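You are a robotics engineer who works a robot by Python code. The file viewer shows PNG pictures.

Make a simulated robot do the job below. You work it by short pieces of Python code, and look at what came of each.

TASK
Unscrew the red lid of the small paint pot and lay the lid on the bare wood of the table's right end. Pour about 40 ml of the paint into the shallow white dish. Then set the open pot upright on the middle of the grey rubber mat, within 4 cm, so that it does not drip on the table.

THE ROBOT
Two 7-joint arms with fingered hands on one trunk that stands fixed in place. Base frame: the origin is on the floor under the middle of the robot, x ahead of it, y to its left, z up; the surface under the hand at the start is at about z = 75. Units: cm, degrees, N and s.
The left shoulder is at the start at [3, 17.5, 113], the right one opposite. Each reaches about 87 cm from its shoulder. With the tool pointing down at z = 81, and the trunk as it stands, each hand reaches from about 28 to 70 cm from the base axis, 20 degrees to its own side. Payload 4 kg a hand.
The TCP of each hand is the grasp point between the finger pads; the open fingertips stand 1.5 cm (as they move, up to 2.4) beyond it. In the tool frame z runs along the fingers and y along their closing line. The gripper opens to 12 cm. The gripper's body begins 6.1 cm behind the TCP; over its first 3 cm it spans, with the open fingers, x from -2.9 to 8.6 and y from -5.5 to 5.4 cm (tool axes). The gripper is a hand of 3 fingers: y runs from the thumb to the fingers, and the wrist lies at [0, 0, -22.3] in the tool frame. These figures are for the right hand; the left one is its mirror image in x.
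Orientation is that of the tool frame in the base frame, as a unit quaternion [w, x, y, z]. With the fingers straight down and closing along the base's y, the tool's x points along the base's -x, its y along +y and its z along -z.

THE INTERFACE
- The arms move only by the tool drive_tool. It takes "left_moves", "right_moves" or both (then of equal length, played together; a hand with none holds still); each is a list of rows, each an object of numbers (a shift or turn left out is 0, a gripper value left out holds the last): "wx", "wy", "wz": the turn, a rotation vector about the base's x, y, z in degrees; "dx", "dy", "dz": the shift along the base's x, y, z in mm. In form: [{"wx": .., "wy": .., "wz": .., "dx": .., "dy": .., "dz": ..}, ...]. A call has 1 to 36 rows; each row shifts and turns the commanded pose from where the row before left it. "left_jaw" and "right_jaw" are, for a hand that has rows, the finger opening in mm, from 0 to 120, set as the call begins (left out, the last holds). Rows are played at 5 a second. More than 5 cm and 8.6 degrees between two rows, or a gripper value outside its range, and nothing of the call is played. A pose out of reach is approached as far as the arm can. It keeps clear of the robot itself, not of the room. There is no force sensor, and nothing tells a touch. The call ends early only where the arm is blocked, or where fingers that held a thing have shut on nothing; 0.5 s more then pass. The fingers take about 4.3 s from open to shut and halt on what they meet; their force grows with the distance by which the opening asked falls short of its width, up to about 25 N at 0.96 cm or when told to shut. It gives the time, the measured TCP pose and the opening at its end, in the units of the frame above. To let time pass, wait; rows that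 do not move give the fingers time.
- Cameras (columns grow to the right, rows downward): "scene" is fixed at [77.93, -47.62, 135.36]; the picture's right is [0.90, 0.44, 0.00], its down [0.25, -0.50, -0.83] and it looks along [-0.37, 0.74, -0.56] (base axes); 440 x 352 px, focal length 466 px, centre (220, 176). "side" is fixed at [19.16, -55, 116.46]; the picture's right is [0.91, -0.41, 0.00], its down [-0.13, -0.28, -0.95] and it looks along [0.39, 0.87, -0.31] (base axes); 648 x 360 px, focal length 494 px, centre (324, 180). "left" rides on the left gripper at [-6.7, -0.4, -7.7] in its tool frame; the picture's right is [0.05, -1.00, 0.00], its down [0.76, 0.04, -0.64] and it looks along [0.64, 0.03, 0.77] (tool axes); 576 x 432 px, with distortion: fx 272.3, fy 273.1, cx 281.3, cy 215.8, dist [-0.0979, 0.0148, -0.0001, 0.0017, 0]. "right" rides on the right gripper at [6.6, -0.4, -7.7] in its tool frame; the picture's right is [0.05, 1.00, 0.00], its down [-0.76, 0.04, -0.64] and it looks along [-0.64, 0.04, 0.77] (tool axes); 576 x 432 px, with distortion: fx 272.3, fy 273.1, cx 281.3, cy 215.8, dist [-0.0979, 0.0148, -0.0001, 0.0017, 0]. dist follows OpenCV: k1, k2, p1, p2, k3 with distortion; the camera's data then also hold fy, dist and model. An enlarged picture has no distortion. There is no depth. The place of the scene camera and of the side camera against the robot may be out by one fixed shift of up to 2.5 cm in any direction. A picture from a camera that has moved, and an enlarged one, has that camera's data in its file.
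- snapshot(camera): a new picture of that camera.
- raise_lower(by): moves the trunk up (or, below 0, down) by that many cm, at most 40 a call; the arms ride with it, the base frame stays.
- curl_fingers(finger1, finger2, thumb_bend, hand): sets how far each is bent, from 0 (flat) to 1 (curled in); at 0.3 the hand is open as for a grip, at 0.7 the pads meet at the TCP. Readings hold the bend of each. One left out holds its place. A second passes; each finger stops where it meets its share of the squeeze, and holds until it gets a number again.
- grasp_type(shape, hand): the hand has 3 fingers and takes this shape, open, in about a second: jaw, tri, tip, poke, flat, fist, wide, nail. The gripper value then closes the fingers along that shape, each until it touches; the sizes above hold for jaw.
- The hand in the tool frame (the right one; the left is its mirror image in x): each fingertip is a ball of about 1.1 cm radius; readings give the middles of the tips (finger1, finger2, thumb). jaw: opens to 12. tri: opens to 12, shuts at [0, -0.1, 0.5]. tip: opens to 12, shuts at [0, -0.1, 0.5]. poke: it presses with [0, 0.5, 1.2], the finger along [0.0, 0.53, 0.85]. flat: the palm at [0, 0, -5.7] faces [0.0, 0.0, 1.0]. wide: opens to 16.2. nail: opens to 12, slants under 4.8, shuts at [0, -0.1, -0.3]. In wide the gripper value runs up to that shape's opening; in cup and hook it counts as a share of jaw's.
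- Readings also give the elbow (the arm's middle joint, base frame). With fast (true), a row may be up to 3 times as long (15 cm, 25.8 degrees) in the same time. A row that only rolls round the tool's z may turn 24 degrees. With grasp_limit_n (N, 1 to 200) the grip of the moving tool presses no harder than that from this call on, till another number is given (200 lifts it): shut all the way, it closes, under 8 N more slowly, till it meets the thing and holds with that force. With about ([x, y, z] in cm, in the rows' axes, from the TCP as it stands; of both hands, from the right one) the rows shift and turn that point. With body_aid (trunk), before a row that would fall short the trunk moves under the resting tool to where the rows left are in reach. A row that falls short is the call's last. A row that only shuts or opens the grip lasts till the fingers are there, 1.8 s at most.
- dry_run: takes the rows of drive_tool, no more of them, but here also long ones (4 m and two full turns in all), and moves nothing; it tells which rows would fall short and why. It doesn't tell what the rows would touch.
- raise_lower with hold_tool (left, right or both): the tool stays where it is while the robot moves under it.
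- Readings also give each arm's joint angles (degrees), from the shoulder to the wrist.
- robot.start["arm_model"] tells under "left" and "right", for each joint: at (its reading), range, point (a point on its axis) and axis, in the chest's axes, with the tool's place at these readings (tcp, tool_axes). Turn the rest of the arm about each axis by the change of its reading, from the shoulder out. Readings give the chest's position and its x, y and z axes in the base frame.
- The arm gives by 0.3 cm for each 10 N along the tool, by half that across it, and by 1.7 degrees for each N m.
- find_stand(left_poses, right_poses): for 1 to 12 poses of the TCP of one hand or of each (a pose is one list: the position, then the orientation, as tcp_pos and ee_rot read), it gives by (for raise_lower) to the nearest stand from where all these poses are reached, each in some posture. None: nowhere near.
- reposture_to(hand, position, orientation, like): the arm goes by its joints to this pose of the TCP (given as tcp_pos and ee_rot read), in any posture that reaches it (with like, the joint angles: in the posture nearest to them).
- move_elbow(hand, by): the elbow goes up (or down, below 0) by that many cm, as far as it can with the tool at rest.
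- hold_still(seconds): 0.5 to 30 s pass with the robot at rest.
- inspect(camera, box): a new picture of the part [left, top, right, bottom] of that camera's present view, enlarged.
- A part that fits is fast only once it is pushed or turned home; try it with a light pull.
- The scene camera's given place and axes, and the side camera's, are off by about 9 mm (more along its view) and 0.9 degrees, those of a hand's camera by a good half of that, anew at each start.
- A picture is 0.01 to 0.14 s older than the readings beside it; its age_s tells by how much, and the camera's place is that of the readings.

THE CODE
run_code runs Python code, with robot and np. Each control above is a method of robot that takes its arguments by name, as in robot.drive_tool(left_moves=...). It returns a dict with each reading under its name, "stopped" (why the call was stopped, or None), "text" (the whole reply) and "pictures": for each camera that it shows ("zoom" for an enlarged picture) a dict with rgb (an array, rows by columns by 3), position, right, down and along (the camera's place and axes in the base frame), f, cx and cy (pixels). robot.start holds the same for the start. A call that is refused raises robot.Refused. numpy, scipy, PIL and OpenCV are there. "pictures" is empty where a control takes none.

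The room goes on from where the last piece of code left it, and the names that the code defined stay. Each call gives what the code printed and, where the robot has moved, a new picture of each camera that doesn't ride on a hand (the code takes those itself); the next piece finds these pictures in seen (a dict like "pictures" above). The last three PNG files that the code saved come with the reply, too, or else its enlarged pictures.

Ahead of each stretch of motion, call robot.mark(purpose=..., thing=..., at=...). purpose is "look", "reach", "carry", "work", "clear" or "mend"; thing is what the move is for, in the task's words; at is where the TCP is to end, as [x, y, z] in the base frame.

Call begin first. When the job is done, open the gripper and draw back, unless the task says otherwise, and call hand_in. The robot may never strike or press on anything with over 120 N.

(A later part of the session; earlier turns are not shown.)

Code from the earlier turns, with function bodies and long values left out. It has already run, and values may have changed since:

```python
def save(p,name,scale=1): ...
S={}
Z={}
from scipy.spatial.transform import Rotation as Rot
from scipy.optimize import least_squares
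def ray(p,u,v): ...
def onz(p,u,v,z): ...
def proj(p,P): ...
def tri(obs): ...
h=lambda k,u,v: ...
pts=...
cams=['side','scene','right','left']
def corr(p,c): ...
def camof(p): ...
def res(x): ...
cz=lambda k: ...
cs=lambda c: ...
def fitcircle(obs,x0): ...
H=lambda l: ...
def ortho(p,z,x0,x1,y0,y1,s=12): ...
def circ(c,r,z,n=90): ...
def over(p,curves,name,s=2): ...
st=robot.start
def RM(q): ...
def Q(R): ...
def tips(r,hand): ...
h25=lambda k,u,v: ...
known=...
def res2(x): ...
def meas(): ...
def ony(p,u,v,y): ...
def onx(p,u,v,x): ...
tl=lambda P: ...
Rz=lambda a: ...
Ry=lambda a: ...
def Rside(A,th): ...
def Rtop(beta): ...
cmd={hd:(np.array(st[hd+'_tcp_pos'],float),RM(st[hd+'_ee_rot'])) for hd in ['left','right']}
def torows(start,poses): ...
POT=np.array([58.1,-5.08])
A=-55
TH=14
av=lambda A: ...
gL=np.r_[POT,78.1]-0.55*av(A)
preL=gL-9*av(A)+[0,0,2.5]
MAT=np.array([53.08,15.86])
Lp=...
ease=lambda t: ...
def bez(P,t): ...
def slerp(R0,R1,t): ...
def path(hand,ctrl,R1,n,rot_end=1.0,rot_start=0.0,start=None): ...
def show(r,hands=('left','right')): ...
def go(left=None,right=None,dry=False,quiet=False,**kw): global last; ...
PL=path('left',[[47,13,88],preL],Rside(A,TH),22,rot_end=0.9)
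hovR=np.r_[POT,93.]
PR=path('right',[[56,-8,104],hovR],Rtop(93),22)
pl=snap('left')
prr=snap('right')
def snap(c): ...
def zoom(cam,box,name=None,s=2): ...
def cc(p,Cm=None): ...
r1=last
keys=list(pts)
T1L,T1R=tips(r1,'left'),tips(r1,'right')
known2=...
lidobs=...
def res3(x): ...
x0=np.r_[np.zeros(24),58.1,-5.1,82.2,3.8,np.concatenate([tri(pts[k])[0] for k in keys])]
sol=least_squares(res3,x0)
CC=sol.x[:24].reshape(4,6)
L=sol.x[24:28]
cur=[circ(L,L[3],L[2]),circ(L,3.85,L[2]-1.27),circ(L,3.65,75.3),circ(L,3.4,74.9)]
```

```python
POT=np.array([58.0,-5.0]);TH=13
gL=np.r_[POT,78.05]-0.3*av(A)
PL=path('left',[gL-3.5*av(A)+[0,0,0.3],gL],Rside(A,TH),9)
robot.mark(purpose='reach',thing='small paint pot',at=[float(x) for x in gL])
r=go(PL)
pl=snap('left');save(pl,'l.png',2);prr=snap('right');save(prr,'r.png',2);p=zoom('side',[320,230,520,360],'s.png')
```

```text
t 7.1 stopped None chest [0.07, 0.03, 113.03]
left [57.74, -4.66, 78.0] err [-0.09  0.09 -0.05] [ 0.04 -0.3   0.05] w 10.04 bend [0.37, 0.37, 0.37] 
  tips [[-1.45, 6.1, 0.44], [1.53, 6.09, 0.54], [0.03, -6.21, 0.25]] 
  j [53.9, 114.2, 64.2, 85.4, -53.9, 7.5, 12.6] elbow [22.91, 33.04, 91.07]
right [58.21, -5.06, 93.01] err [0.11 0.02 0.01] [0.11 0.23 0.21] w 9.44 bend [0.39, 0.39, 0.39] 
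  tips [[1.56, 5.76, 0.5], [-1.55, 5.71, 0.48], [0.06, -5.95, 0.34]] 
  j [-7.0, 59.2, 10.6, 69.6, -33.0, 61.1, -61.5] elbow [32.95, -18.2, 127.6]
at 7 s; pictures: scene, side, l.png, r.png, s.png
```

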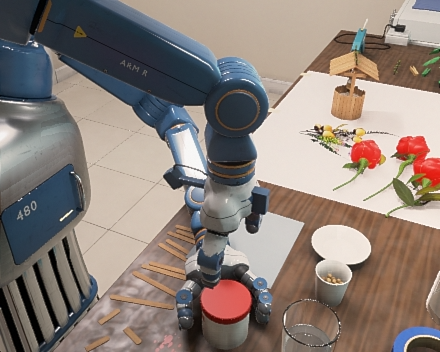

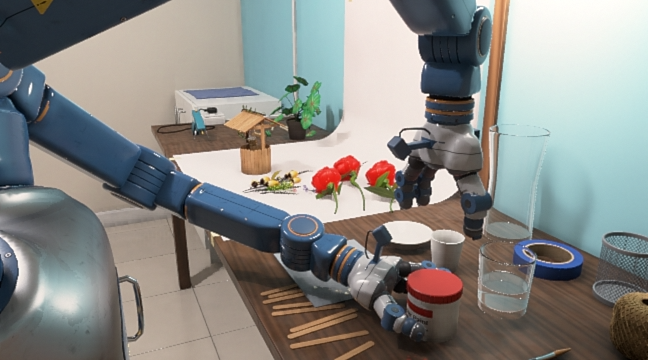

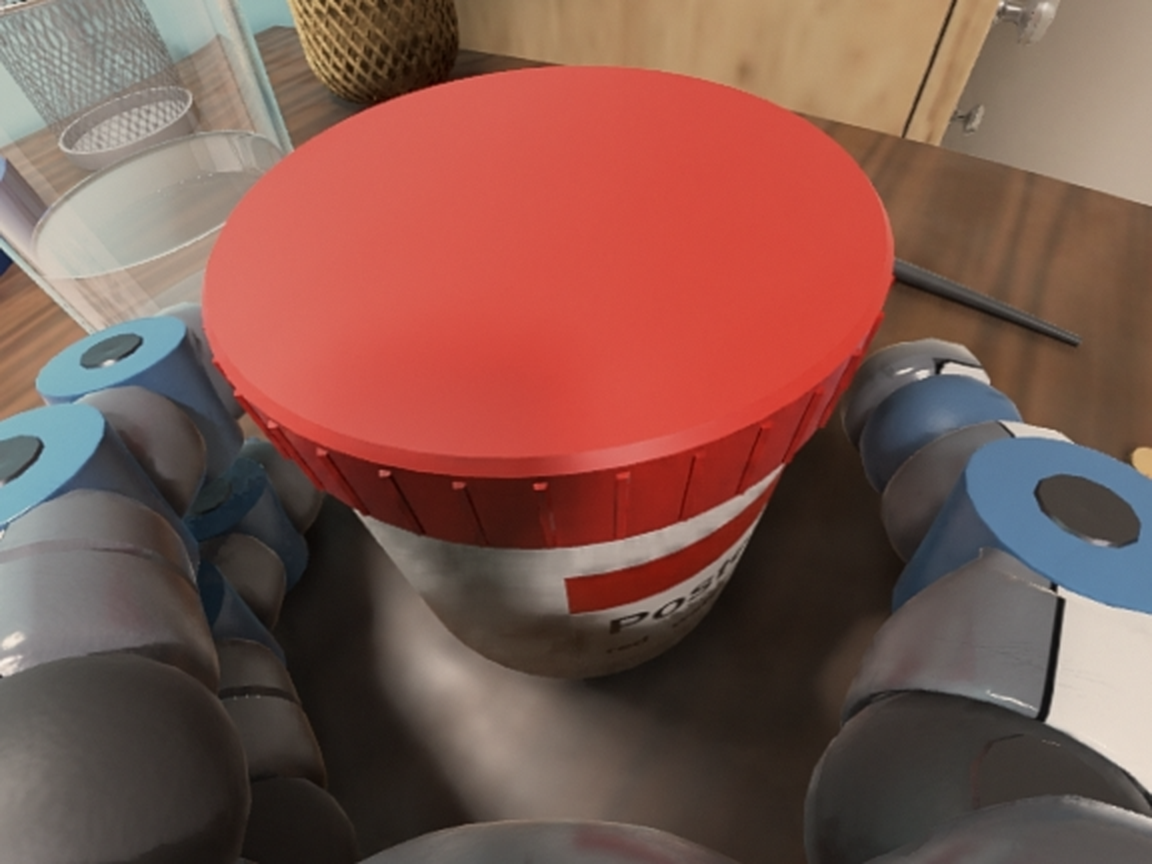

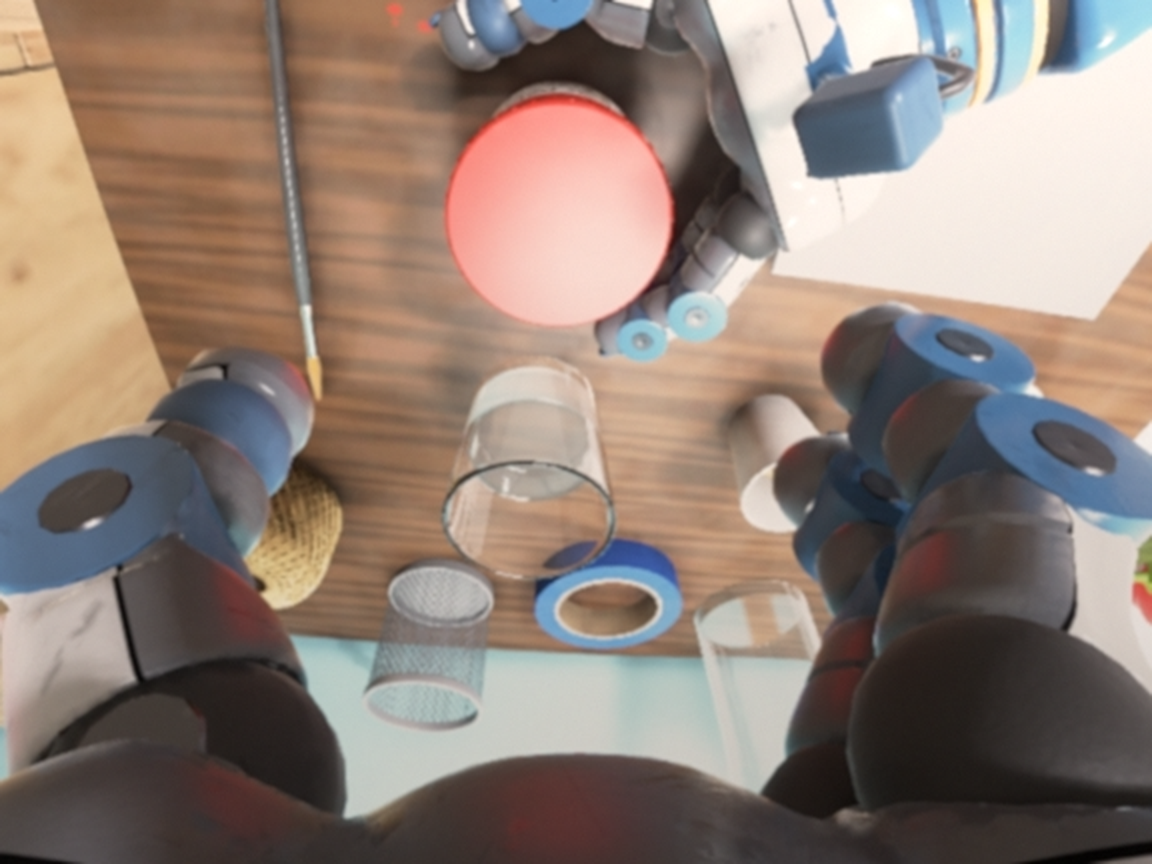

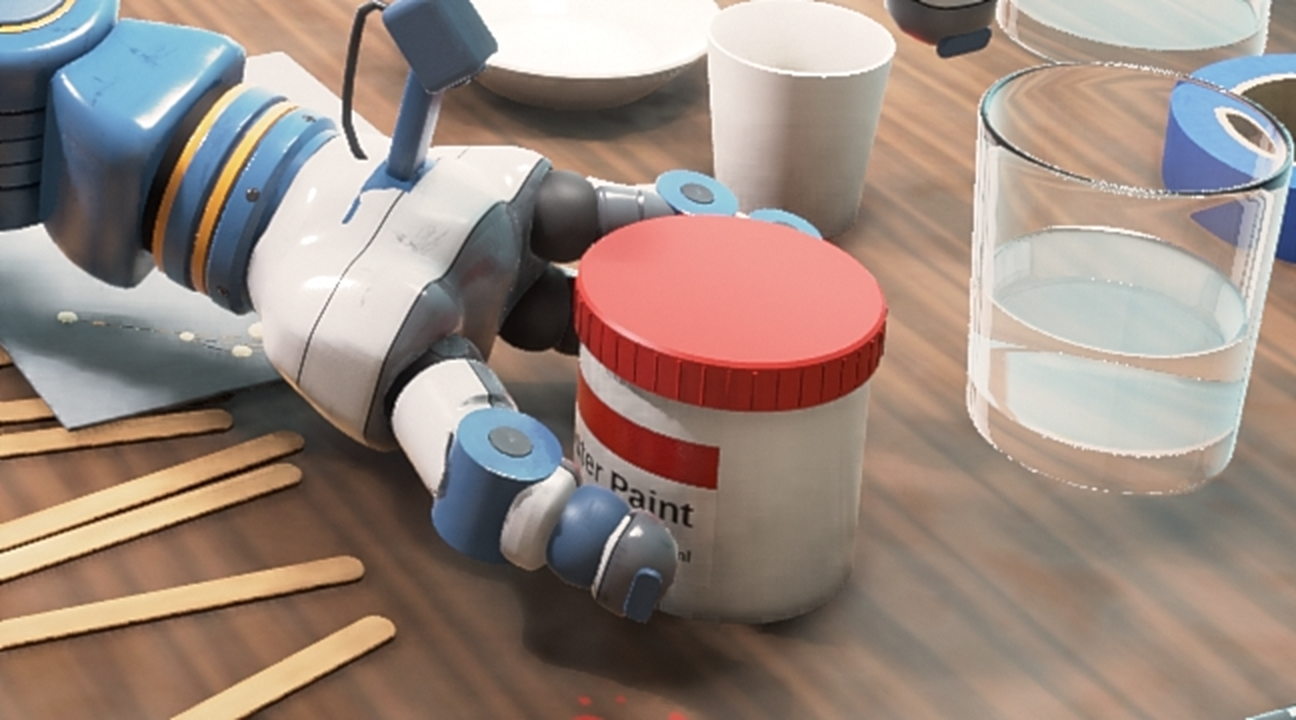

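```python
Z['l2']=pl;Z['r2']=prr
uv2=H([(204,290),(300,146),(450,78),(590,66),(760,98),(860,172),(890,260),(800,378),(540,457),(300,409)])
print(fitcircle([(cc(pl),uv2),(cc(Z['l1']),lidobs[3][1])],[58,-5,82.3,3.8]))
print('cam corner',tri([(cc(prr),795/2,118/2),(cc(p),484/2,66/2)]),tri([(cc(prr),810/2,175/2),(cc(p),497/2,44/2)]))
r=go([cmd['left']],left_jaw=58)
print(tips(r,'left'))
pl=snap('left');save(pl,'l.png',2);prr=snap('right');save(prr,'r.png',2);p=zoom('scene',[166,252,286,352],'s.png')
```

```text
(array([58.11, -5.05, 82.26,  3.89]), np.float64(0.13105850900682503))
cam corner (array([53.34, -0.23, 87.28]), [0.11, 0.11]) (array([54.4 ,  0.62, 87.31]), [0.01, 0.01])
t 9.3 stopped None chest [0.09, 0.03, 113.03]
left [57.73, -4.71, 78.02] err [-0.1   0.04 -0.03] [ 0.08 -0.22  0.02] w 6.47 bend [0.48, 0.48, 0.48] 
  tips [[-1.56, 4.42, 0.48], [1.58, 4.34, 0.55], [-0.07, -4.39, 0.31]] 
  j [53.8, 114.0, 64.0, 85.5, -53.9, 7.3, 12.8] elbow [23.36, 32.99, 91.53]
right [58.22, -5.06, 93.01] err [0.12 0.02 0.01] [0.11 0.23 0.21] w 9.44 bend [0.39, 0.39, 0.39] 
  tips [[1.56, 5.76, 0.5], [-1.55, 5.71, 0.48], [0.06, -5.95, 0.34]] 
  j [-7.0, 59.2, 10.6, 69.6, -33.0, 61.1, -61.5] elbow [32.95, -18.2, 127.6]
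[[61.81 -2.85 79.45]
 [61.39 -2.36 76.37]
 [54.32 -7.49 78.  ]]
at 9 s; pictures: scene, side, l.png, r.png, s.png
```

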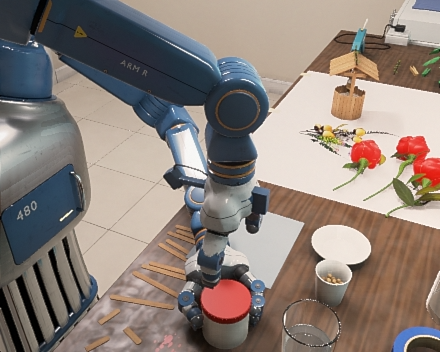

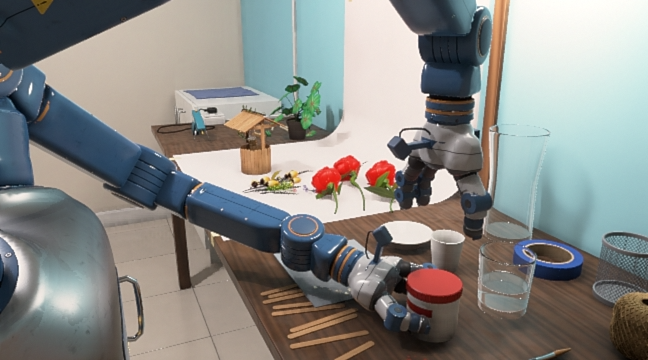

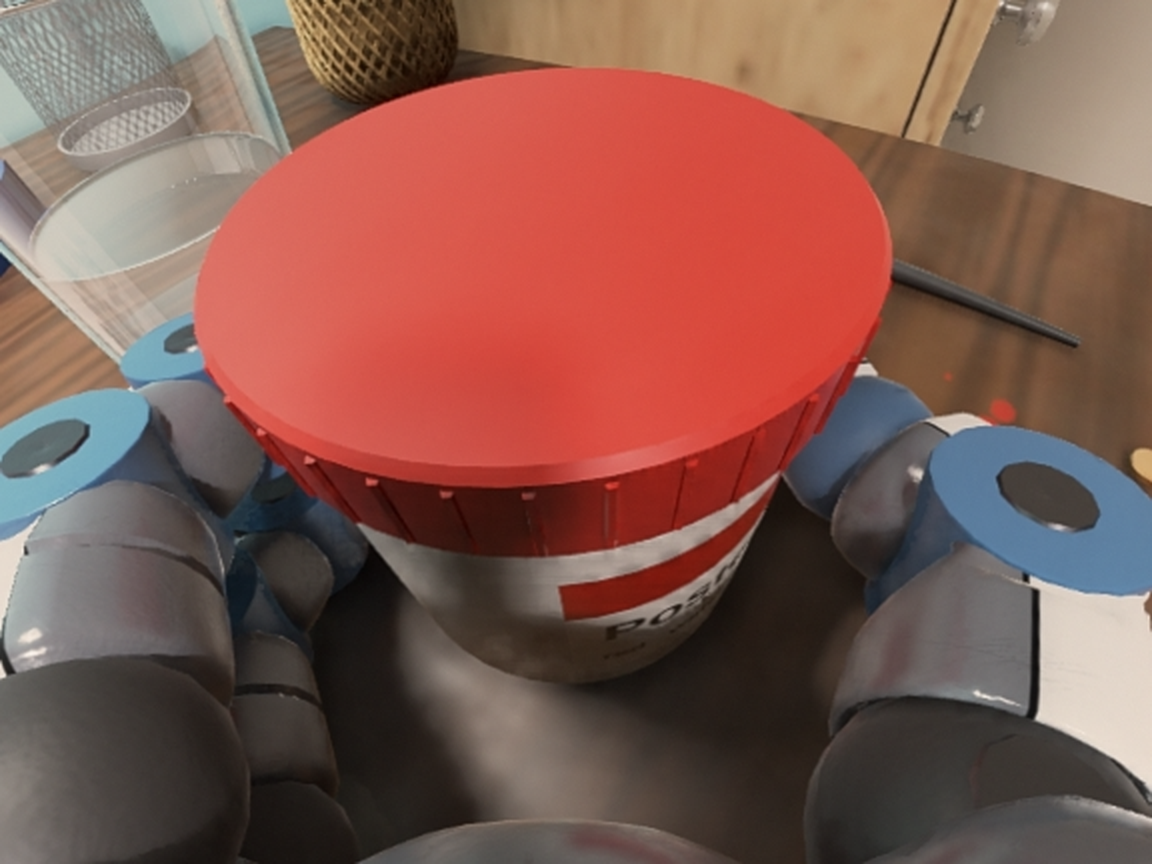

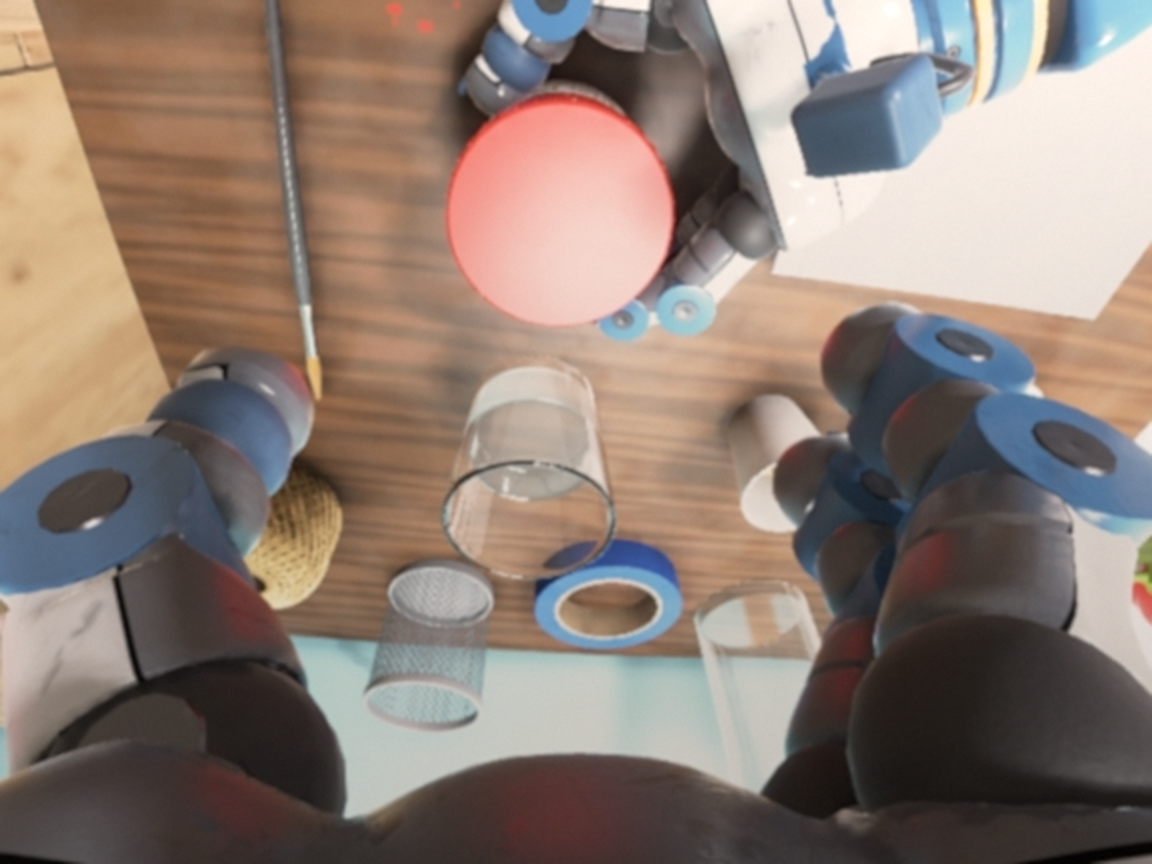

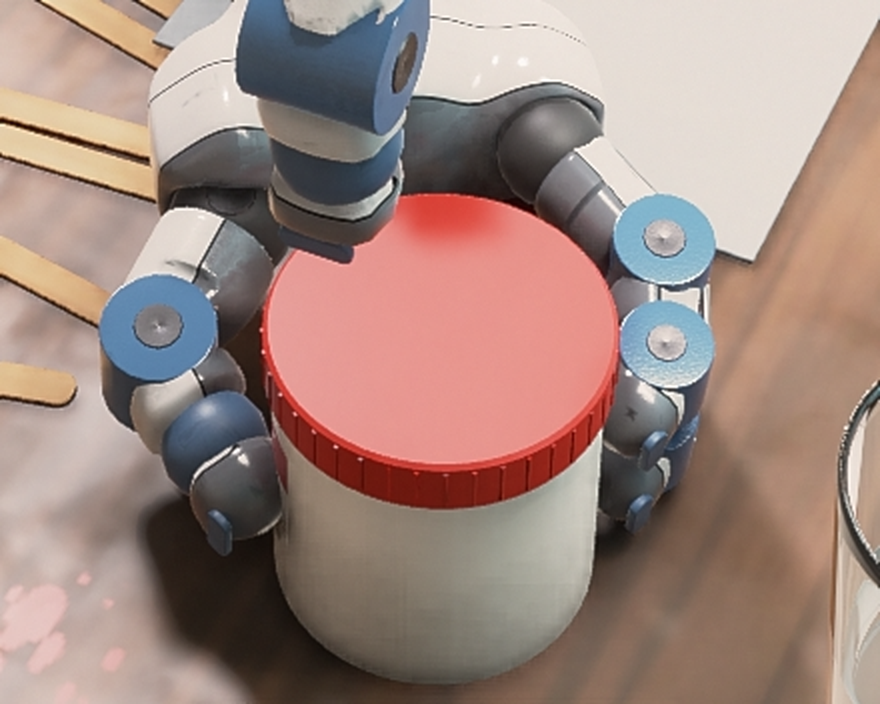

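```python
dip=tri([(cc(p),667/2,343/2),(cc(prr),623/2,320/2),(cc(pl),190/2,338/2)]);pip=tri([(cc(p),665/2,238/2),(cc(prr),685/2,311/2),(cc(pl),46/2,449/2)])
thk=tri([(cc(p),158/2,327/2),(cc(prr),551/2,2/2),(cc(pl),1048/2,495/2)])
print(dip,pip,thk)
uv3=H([(195,300),(300,146),(450,81),(590,68),(760,102),(860,178),(888,265),(800,382),(540,465),(300,421)])
print(fitcircle([(cc(pl),uv3),(cc(p),H([(266,320),(440,194),(618,330),(445,465),(310,420),(570,425)])),(cc(prr),H([(449,210),(561,104),(672,212),(561,326)]))],[58,-5,82.3,3.8]))
ax=-RM(last['left_ee_rot'])[:,0]
def dcyl(P,c,rad):
    d=P-c;a=d@ax;rr=np.linalg.norm(d-a*ax)
    return np.hypot(max(a,0),max(rr-rad,0))
for b in list(range(70,110,5))+list(range(180,225,5)):
    T=np.r_[POT,82.2]+np.array([[1.5,4.5,.5],[-1.5,4.5,.5],[0,-4.85,.3]])@Rtop(b).T
    print(b,round(min(min(dcyl(t,dip[0],1.05),dcyl(t,pip[0],1.15))-rr for t,rr in zip(T,[1.05,1.05,1.2])),2))
gR=np.r_[POT,82.2]
PR=path('right',[gR],Rtop(93),8)+[(gR,Rtop(b)) for b in np.linspace(93,200,9)[1:]]
r=go(None,PR,dry=True)
```

```text
(array([62.09, -1.86, 80.75]), [0.13, 0.08, 0.2]) (array([61.08,  0.34, 81.42]), [0.1, 0.05, 0.14]) (array([51.61, -5.91, 80.02]), [0.07, 0.09, 0.03])
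(array([58.08, -4.93, 82.44,  3.74]), np.float64(0.15468571292997035))
70 -0.36
75 -0.51
80 -0.59
85 -0.55
90 -0.36
95 -0.07
100 0.29
105 0.67
180 1.39
185 1.05
190 0.74
195 0.47
200 0.27
205 0.16
210 0.07
215 -0.03
220 -0.12
right_moves max 19.82951890355115 13.375000000000002
every row is in reach
right fingertips at the last pose, as now bent (base frame): [[53.2, -8.4, 81.8], [52.2, -5.6, 81.8], [63.6, -3.0, 82.0]]
at 9 s; pictures: scene, side
```

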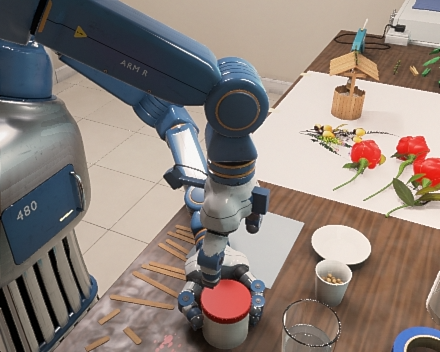

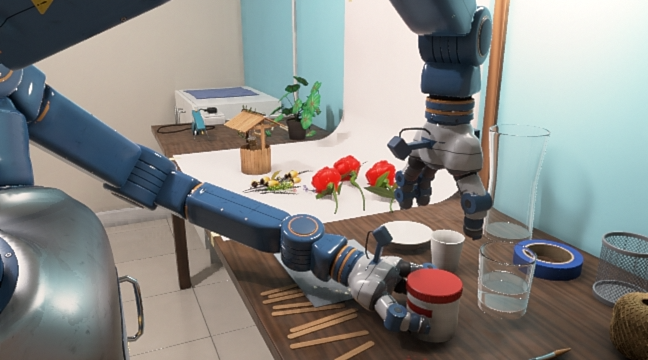

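```python
cR=np.array([57.98,-4.97])
PR=[(np.r_[cR,z],Rtop(b)) for z,b in [(92.3,93),(90.7,93),(88.7,93),(86.8,93),(85.2,93),(84.0,94),(83.1,98),(82.5,102),(82.15,103)]]
robot.mark(purpose='reach',thing='red lid',at=[58.0,-5.0,82.15])
r=go([cmd['left']]*len(PR),PR,right_jaw=87,left_jaw=0)
pl=snap('left');save(pl,'l.png',2);prr=snap('right');save(prr,'r.png',2);p=zoom('side',[330,200,530,350],'s.png')
```

```text
t 11.6 stopped None chest [0.05, 0.03, 113.04]
left [57.62, -4.71, 78.07] err [-0.21  0.04  0.02] [-1.25 -0.19  0.29] w 6.45 bend [0.48, 0.48, 0.48] 
  tips [[-1.56, 4.38, 0.5], [1.42, 4.29, 0.47], [-0.07, -4.39, 0.31]] 
  j [54.9, 116.0, 65.5, 85.1, -54.1, 8.8, 11.6] elbow [22.64, 32.38, 90.27]
right [58.42, -4.95, 82.79] err [0.44 0.02 0.64] [ 1.56 -0.51 -0.26] w 8.62 bend [0.41, 0.41, 0.41] 
  tips [[1.46, 5.43, 0.5], [-1.7, 5.3, 0.48], [0.01, -5.67, 0.29]] 
  j [-3.2, 69.3, 10.2, 68.5, -37.4, 50.7, -69.7] elbow [35.12, -17.99, 121.54]
at 12 s; pictures: scene, side, l.png, r.png, s.png
```

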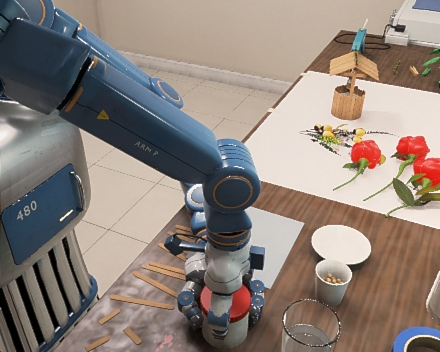

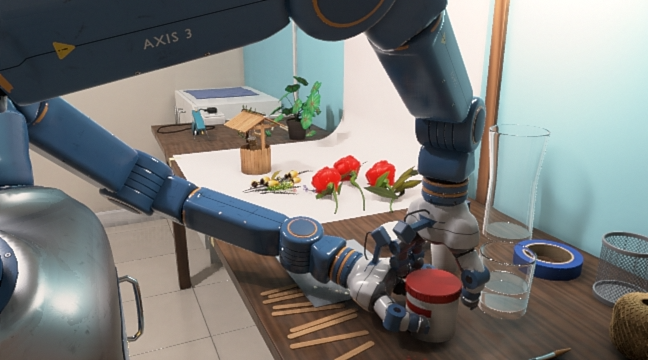

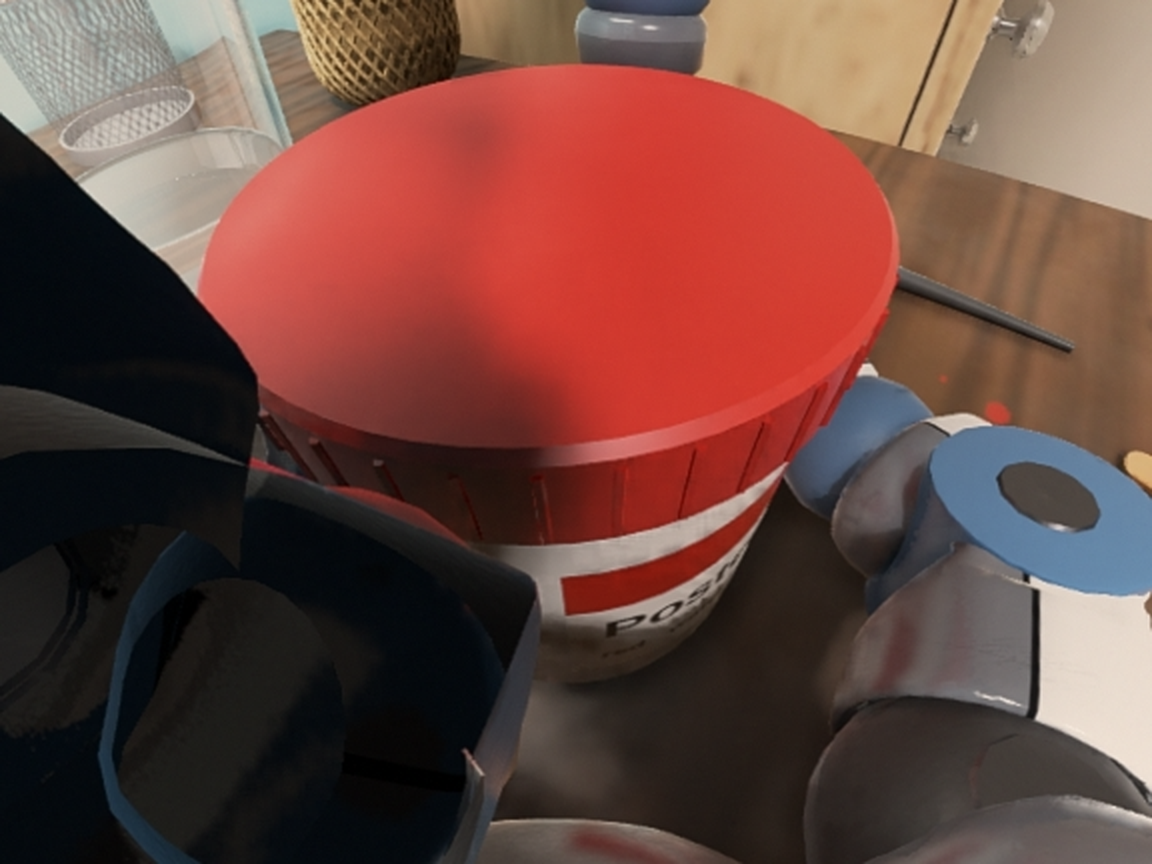

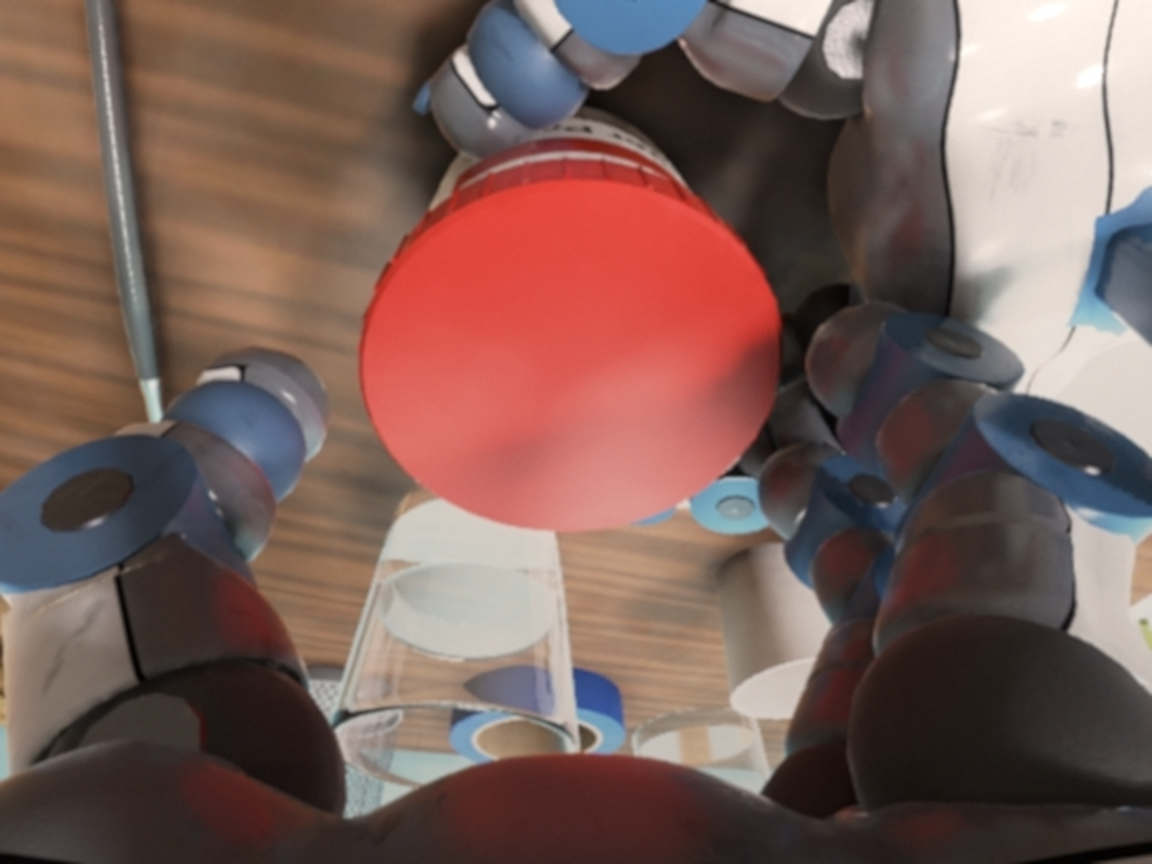

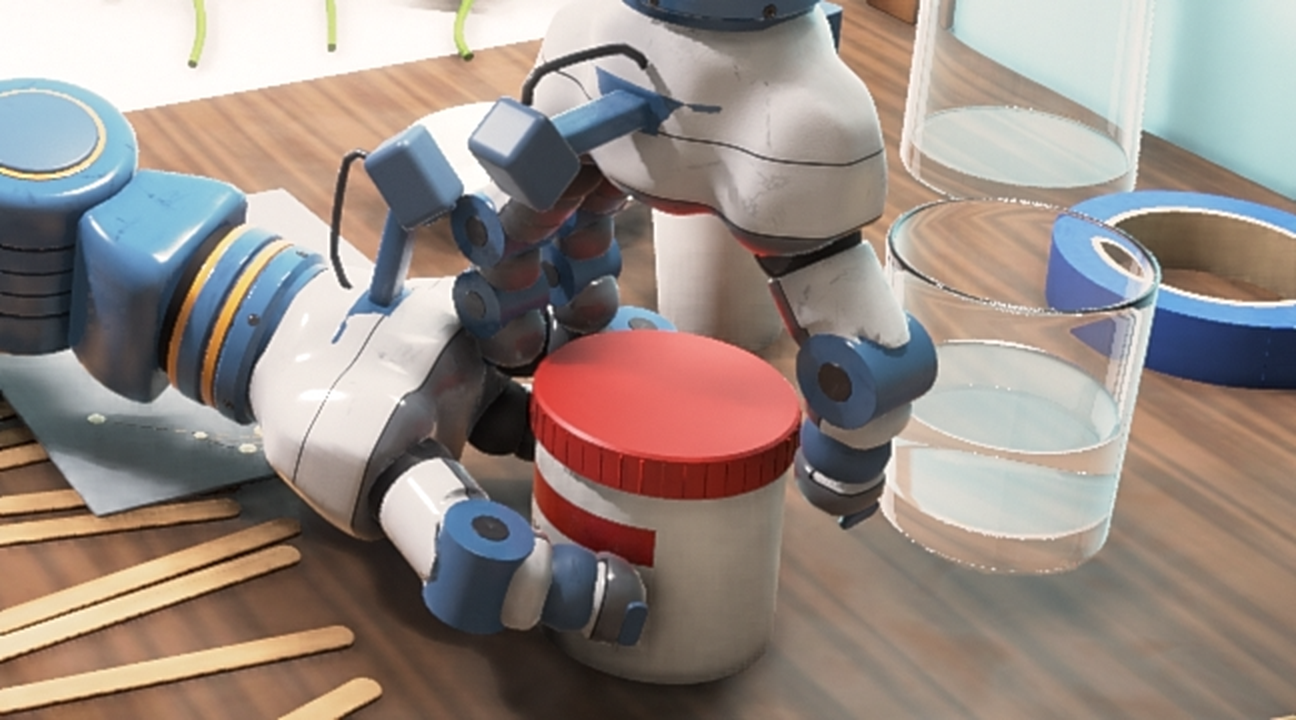

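```python
def T(hand,r=None):
    r=r or last;return np.array(r[hand+'_tcp_pos']),RM(r[hand+'_ee_rot'])
def tool(hand,P,r=None):
    p0,R0=T(hand,r);return p0+np.atleast_2d(P)@R0.T
def seg(a,b,n=30): return np.linspace(a,b,n)
def box(x0,x1,y0,y1,z0,z1):
    o=[]
    for y in (y0,y1):
        for z in (z0,z1): o.append(seg([x0,y,z],[x1,y,z]))
    for x in (x0,x1):
        for z in (z0,z1): o.append(seg([x,y0,z],[x,y1,z]))
        for y in (y0,y1): o.append(seg([x,y,z0],[x,y,z1]))
    return np.vstack(o)
AM=st['arm_model']
def fk(hand,j,r=None):
    r=r or last;m=AM[hand];P=np.array(m['point'],float);Ax=np.array(m['axis'],float);tcp=np.array(m['tcp'],float);Rt=np.array(m['tool_axes'],float).T
    for i in range(7):
        Rm=Rot.from_rotvec(Ax[i]/np.linalg.norm(Ax[i])*np.radians(j[i]-m['at'][i])).as_matrix()
        P[i+1:]=(P[i+1:]-P[i])@Rm.T+P[i];Ax[i+1:]=Ax[i+1:]@Rm.T;tcp=Rm@(tcp-P[i])+P[i];Rt=Rm@Rt
    c=np.array(r['chest position']);return P+c,Ax,tcp+c,Rt
P,Ax,tcp,Rt=fk('left',last['left_joint angles']);print(P[5],Ax[5],tcp)
def ring(c,a,rad,n=60):
    a=a/np.linalg.norm(a);u=np.cross(a,[1,.2,0]);u/=np.linalg.norm(u);v=np.cross(a,u);t=np.linspace(0,2*np.pi,n)[:,None]
    return c+rad*(np.cos(t)*u+np.sin(t)*v)
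p=zoom('side',[260,200,440,320])
over(cc(p),[tool('left',box(-2.9,2.9,-5.4,5.4,-6.1,-10.9)),ring(P[5]+3.6*Ax[5],Ax[5],3.2),ring(P[5]-3.6*Ax[5],Ax[5],3.2)],'s.png')
over(cc(prr),[tool('left',box(-2.9,2.9,-5.4,5.4,-6.1,-10.9)),tool('left',seg([-1.5,3.7,-6.3],[-1.5,5.3,-2.6]))],'r.png')
p=zoom('side',[360,220,450,290],'t.png')
```

```text
[45.12 13.14 82.8 ] [ 0.04  0.28 -0.96] [57.64 -4.69 78.21]
at 12 s; pictures: s.png, r.png, t.png
```

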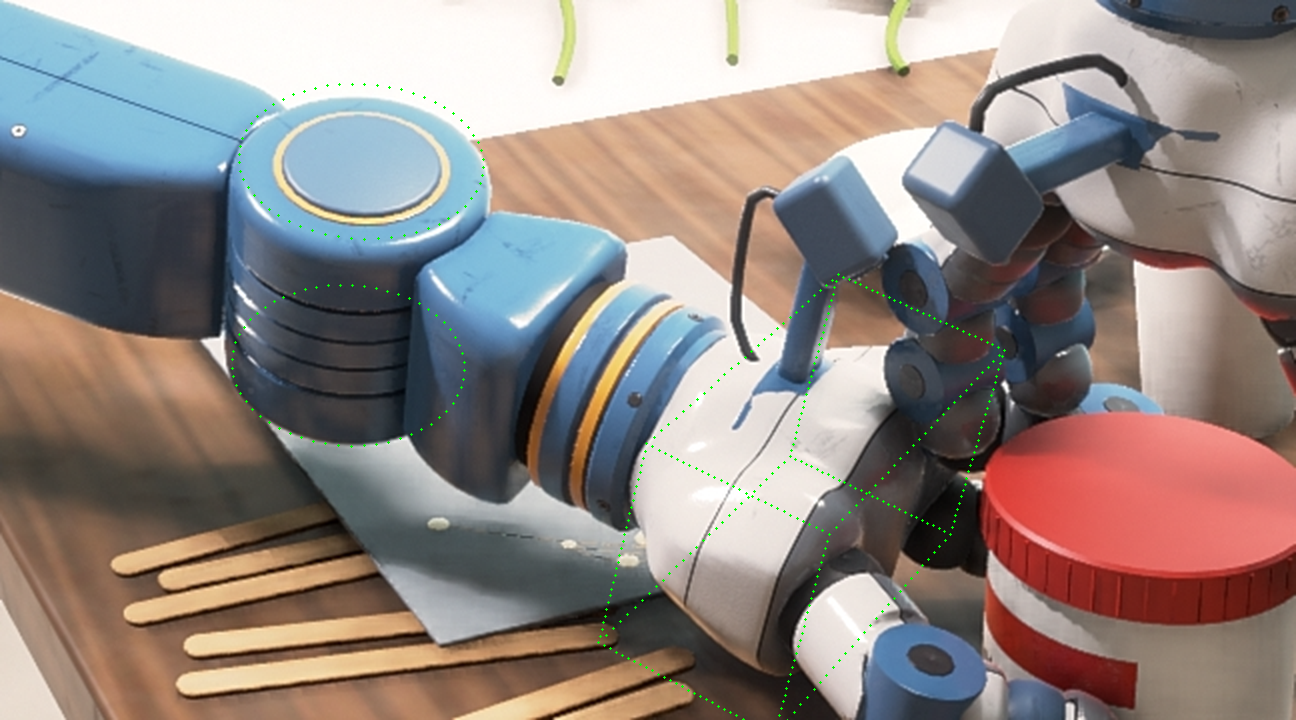

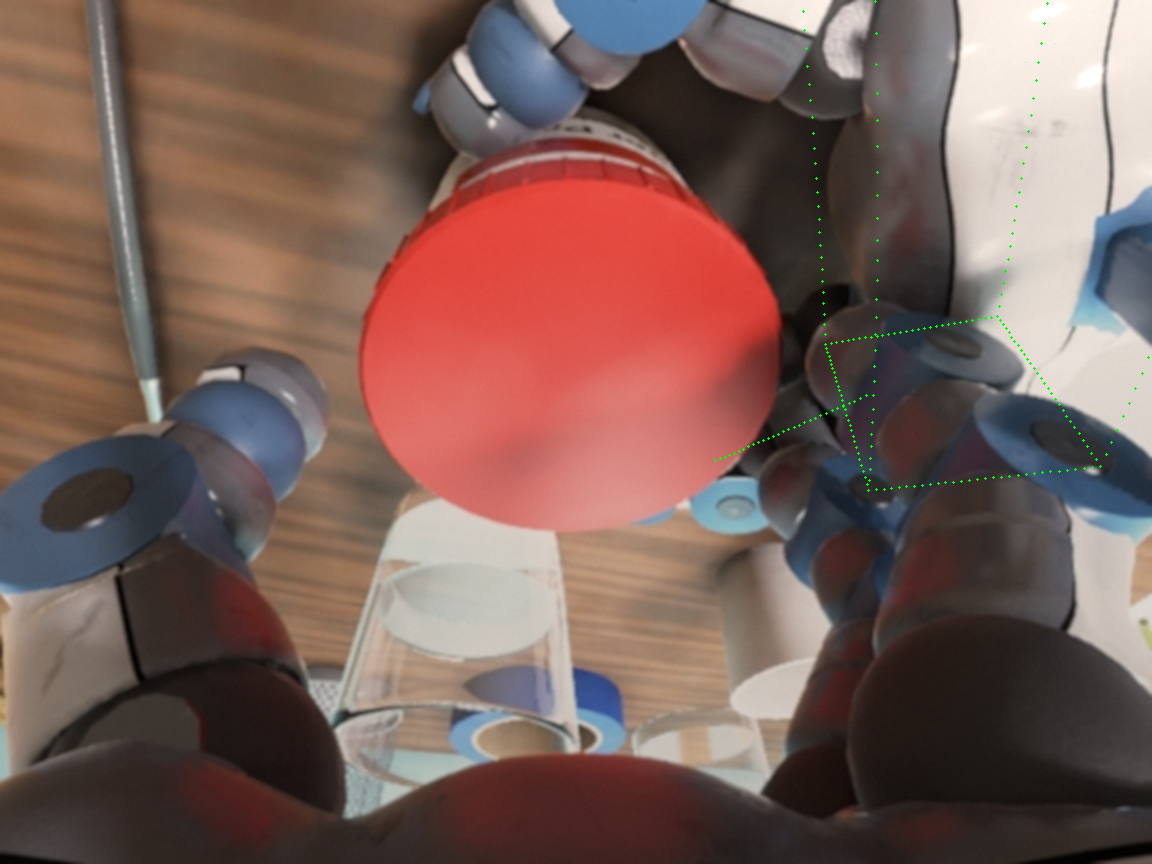

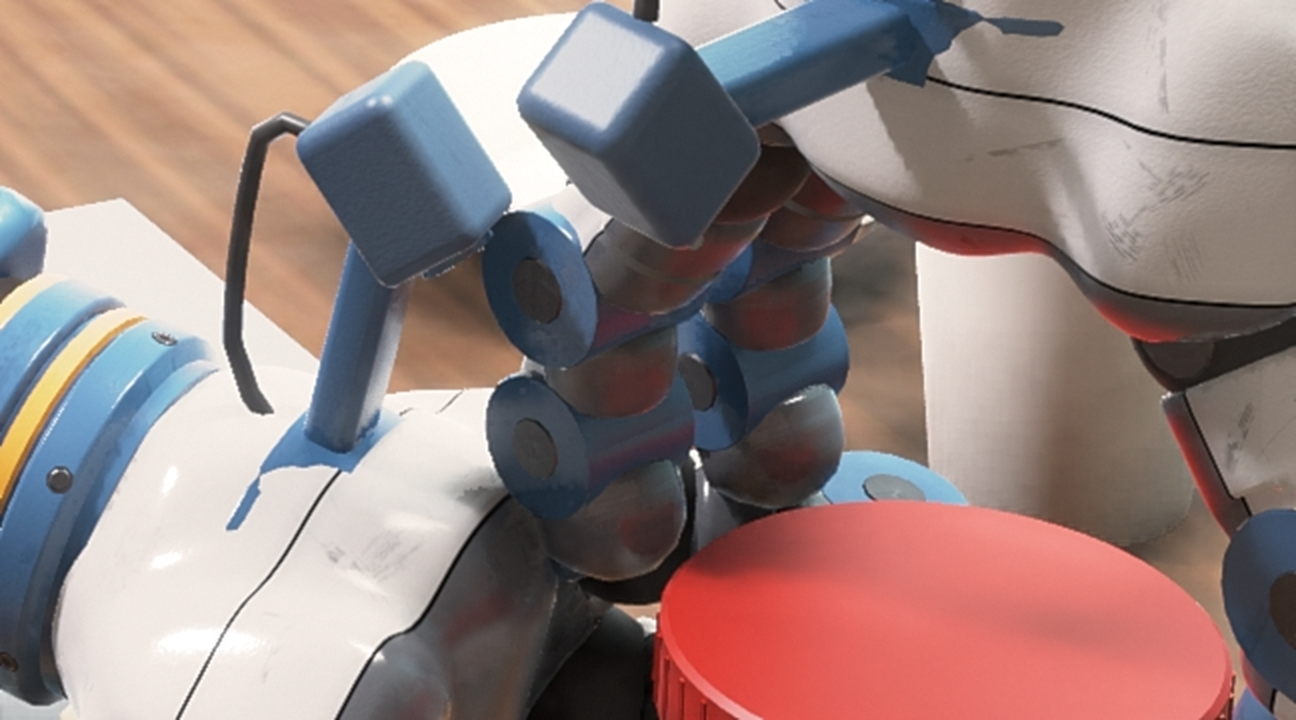

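```python
TH=8;POT=np.array([58.05,-4.95])
gL=np.r_[POT,77.82]-0.5*av(A)
robot.mark(purpose='mend',thing='small paint pot',at=[float(x) for x in gL])
PL=[cmd['left']]*3+path('left',[gL],Rside(A,TH),4);PL+=[PL[-1]]*2
PR=[(np.r_[cR,z],Rtop(b)) for z,b in [(83.0,103),(83.1,103),(83.1,103),(83.1,103),(83.1,105),(83.0,108),(82.7,111),(82.35,112),(82.15,112)]]
r=go(PL,PR,right_jaw=82,left_jaw=78)
pl=snap('left');prr=snap('right');save(prr,'r.png',2);p=zoom('side',[260,200,500,350],'s.png');p2=zoom('scene',[166,252,286,352],'t.png')
```

```text
t 13.8 stopped None chest [0.08, 0.03, 113.04]
left [57.69, -4.42, 77.92] err [-0.07  0.12  0.1 ] [-0.34 -0.24  0.24] w 7.76 bend [0.44, 0.44, 0.44] 
  tips [[-1.48, 4.99, 0.44], [1.54, 4.85, 0.48], [-0.02, -5.14, 0.37]] 
  j [55.9, 118.6, 66.4, 82.2, -27.5, 12.0, -18.1] elbow [21.93, 32.08, 89.33]
right [58.03, -5.16, 82.08] err [ 0.05 -0.19 -0.07] [ 0.2   0.16 -0.1 ] w 8.17 bend [0.43, 0.43, 0.43] 
  tips [[1.6, 5.07, 0.54], [-1.51, 5.08, 0.43], [-0.04, -5.33, 0.37]] 
  j [-2.9, 70.4, 11.0, 68.2, -39.6, 52.0, -77.2] elbow [35.26, -17.86, 121.34]
at 14 s; pictures: scene, side, r.png, s.png, t.png
```

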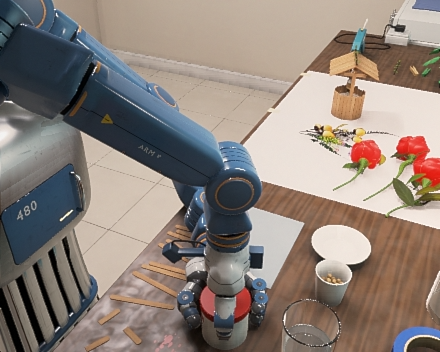

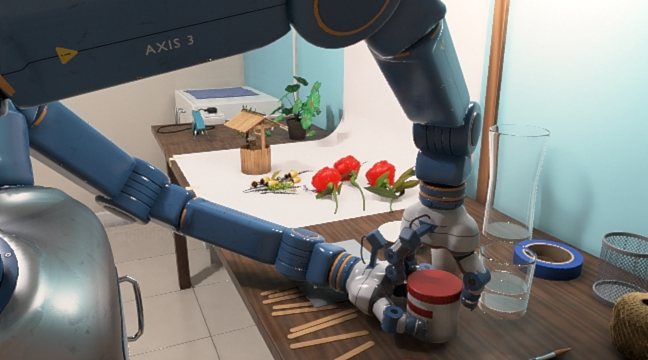

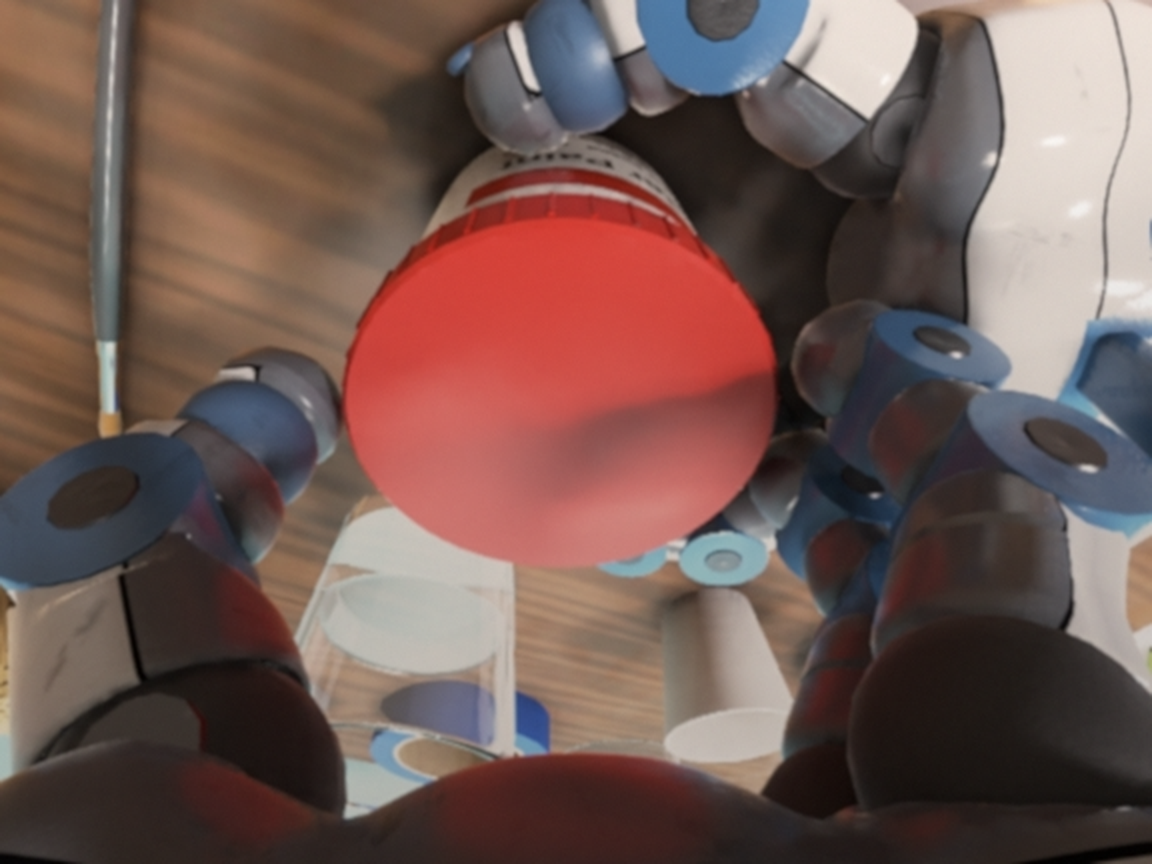

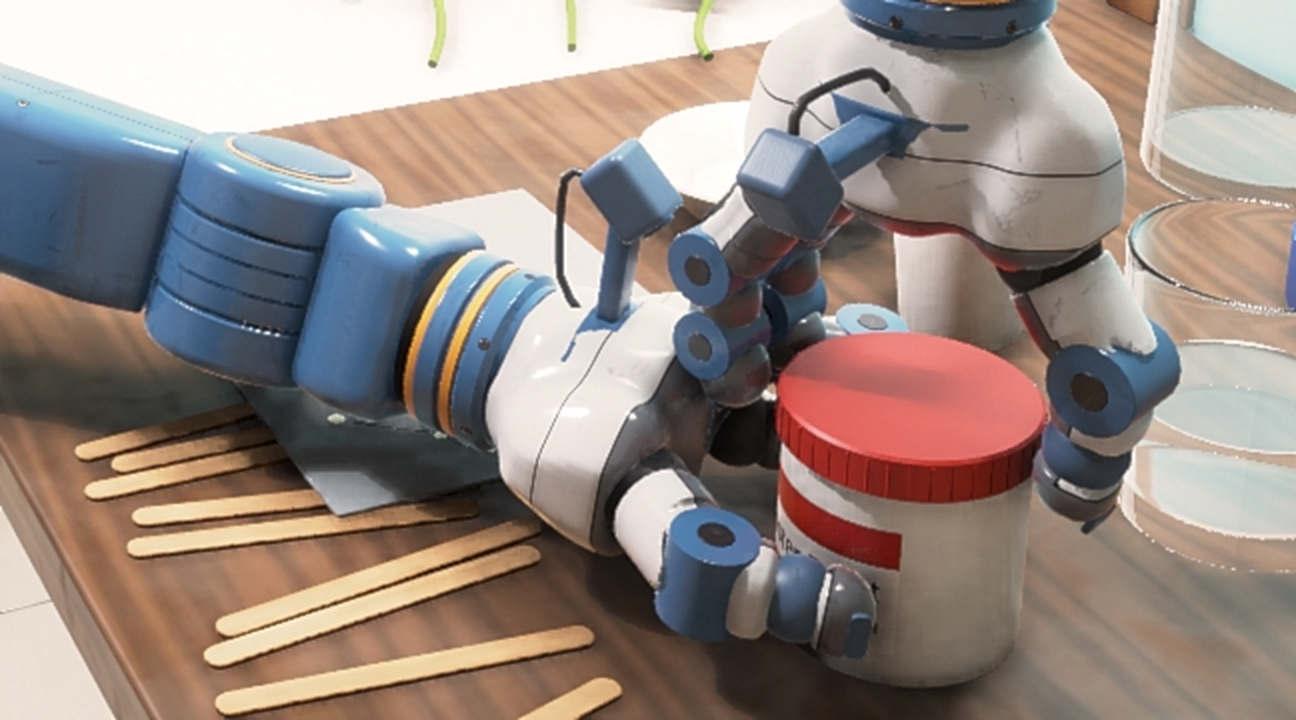

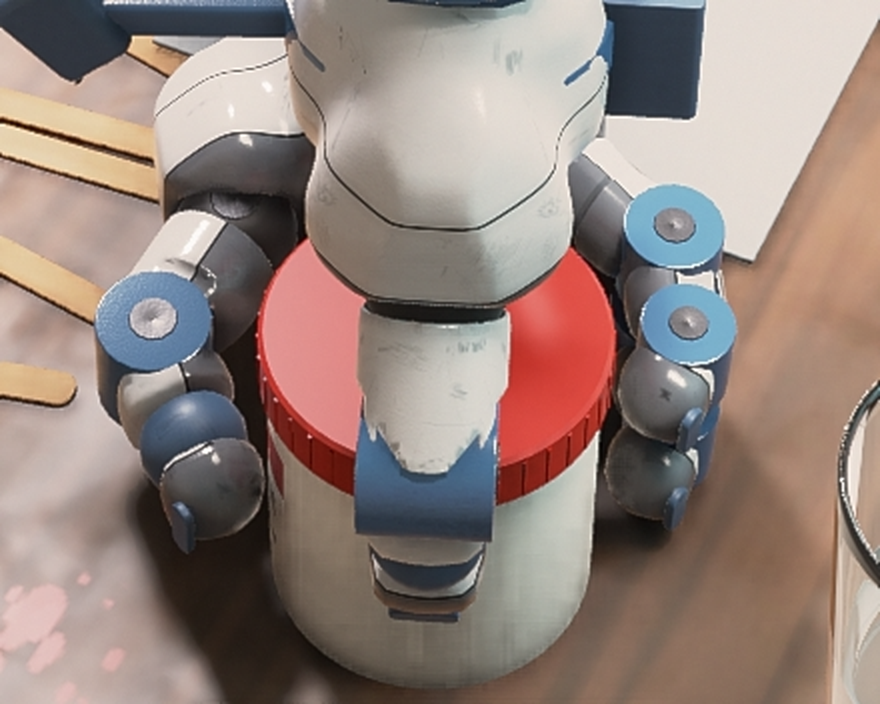

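```python
robot.mark(purpose='work',thing='red lid',at=[58.0,-5.0,82.2])
r=go([cmd['left']],[cmd['right']],right_jaw=58,left_jaw=55)
print(tips(r,'right'))
pl=snap('left');save(pl,'l.png',2);prr=snap('right');save(prr,'r.png',2);p=zoom('side',[360,240,500,350],'s.png')
def stroke(b0,b1,z0,z1,n): return [(np.r_[cR,z0+(z1-z0)*ease(i/n)],Rtop(b0+(b1-b0)*ease(i/n))) for i in range(1,n+1)]
r=go(None,stroke(112,202,82.15,82.23,10),dry=True)
```

```text
t 15.5 stopped None chest [0.09, 0.03, 113.04]
left [57.67, -4.45, 77.94] err [-0.09  0.09  0.12] [-0.28 -0.26 -0.06] w 6.43 bend [0.48, 0.48, 0.49] 
  tips [[-1.59, 4.28, 0.45], [1.52, 4.32, 0.44], [0.02, -4.43, 0.32]] 
  j [56.0, 118.6, 66.4, 82.3, -27.6, 12.0, -18.1] elbow [21.93, 32.08, 89.33]
right [58.0, -5.17, 82.09] err [ 0.02 -0.2  -0.06] [ 0.2   0.16 -0.21] w 6.7 bend [0.47, 0.47, 0.48] 
  tips [[1.58, 4.43, 0.54], [-1.59, 4.55, 0.46], [-0.09, -4.44, 0.26]] 
  j [-2.9, 70.3, 11.0, 68.3, -39.6, 51.9, -77.1] elbow [35.23, -18.02, 121.23]
[[54.89 -1.64 81.57]
 [57.79 -0.35 81.65]
 [59.73 -9.26 81.81]]
right_moves max 0.11840000000006512 13.319999999999993
every row is in reach
right fingertips at the last pose, as now bent (base frame): [[54.5, -8.2, 81.8], [53.3, -5.2, 81.8], [62.2, -3.3, 82.0]]
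at 15 s; pictures: scene, side, l.png, r.png, s.png
```

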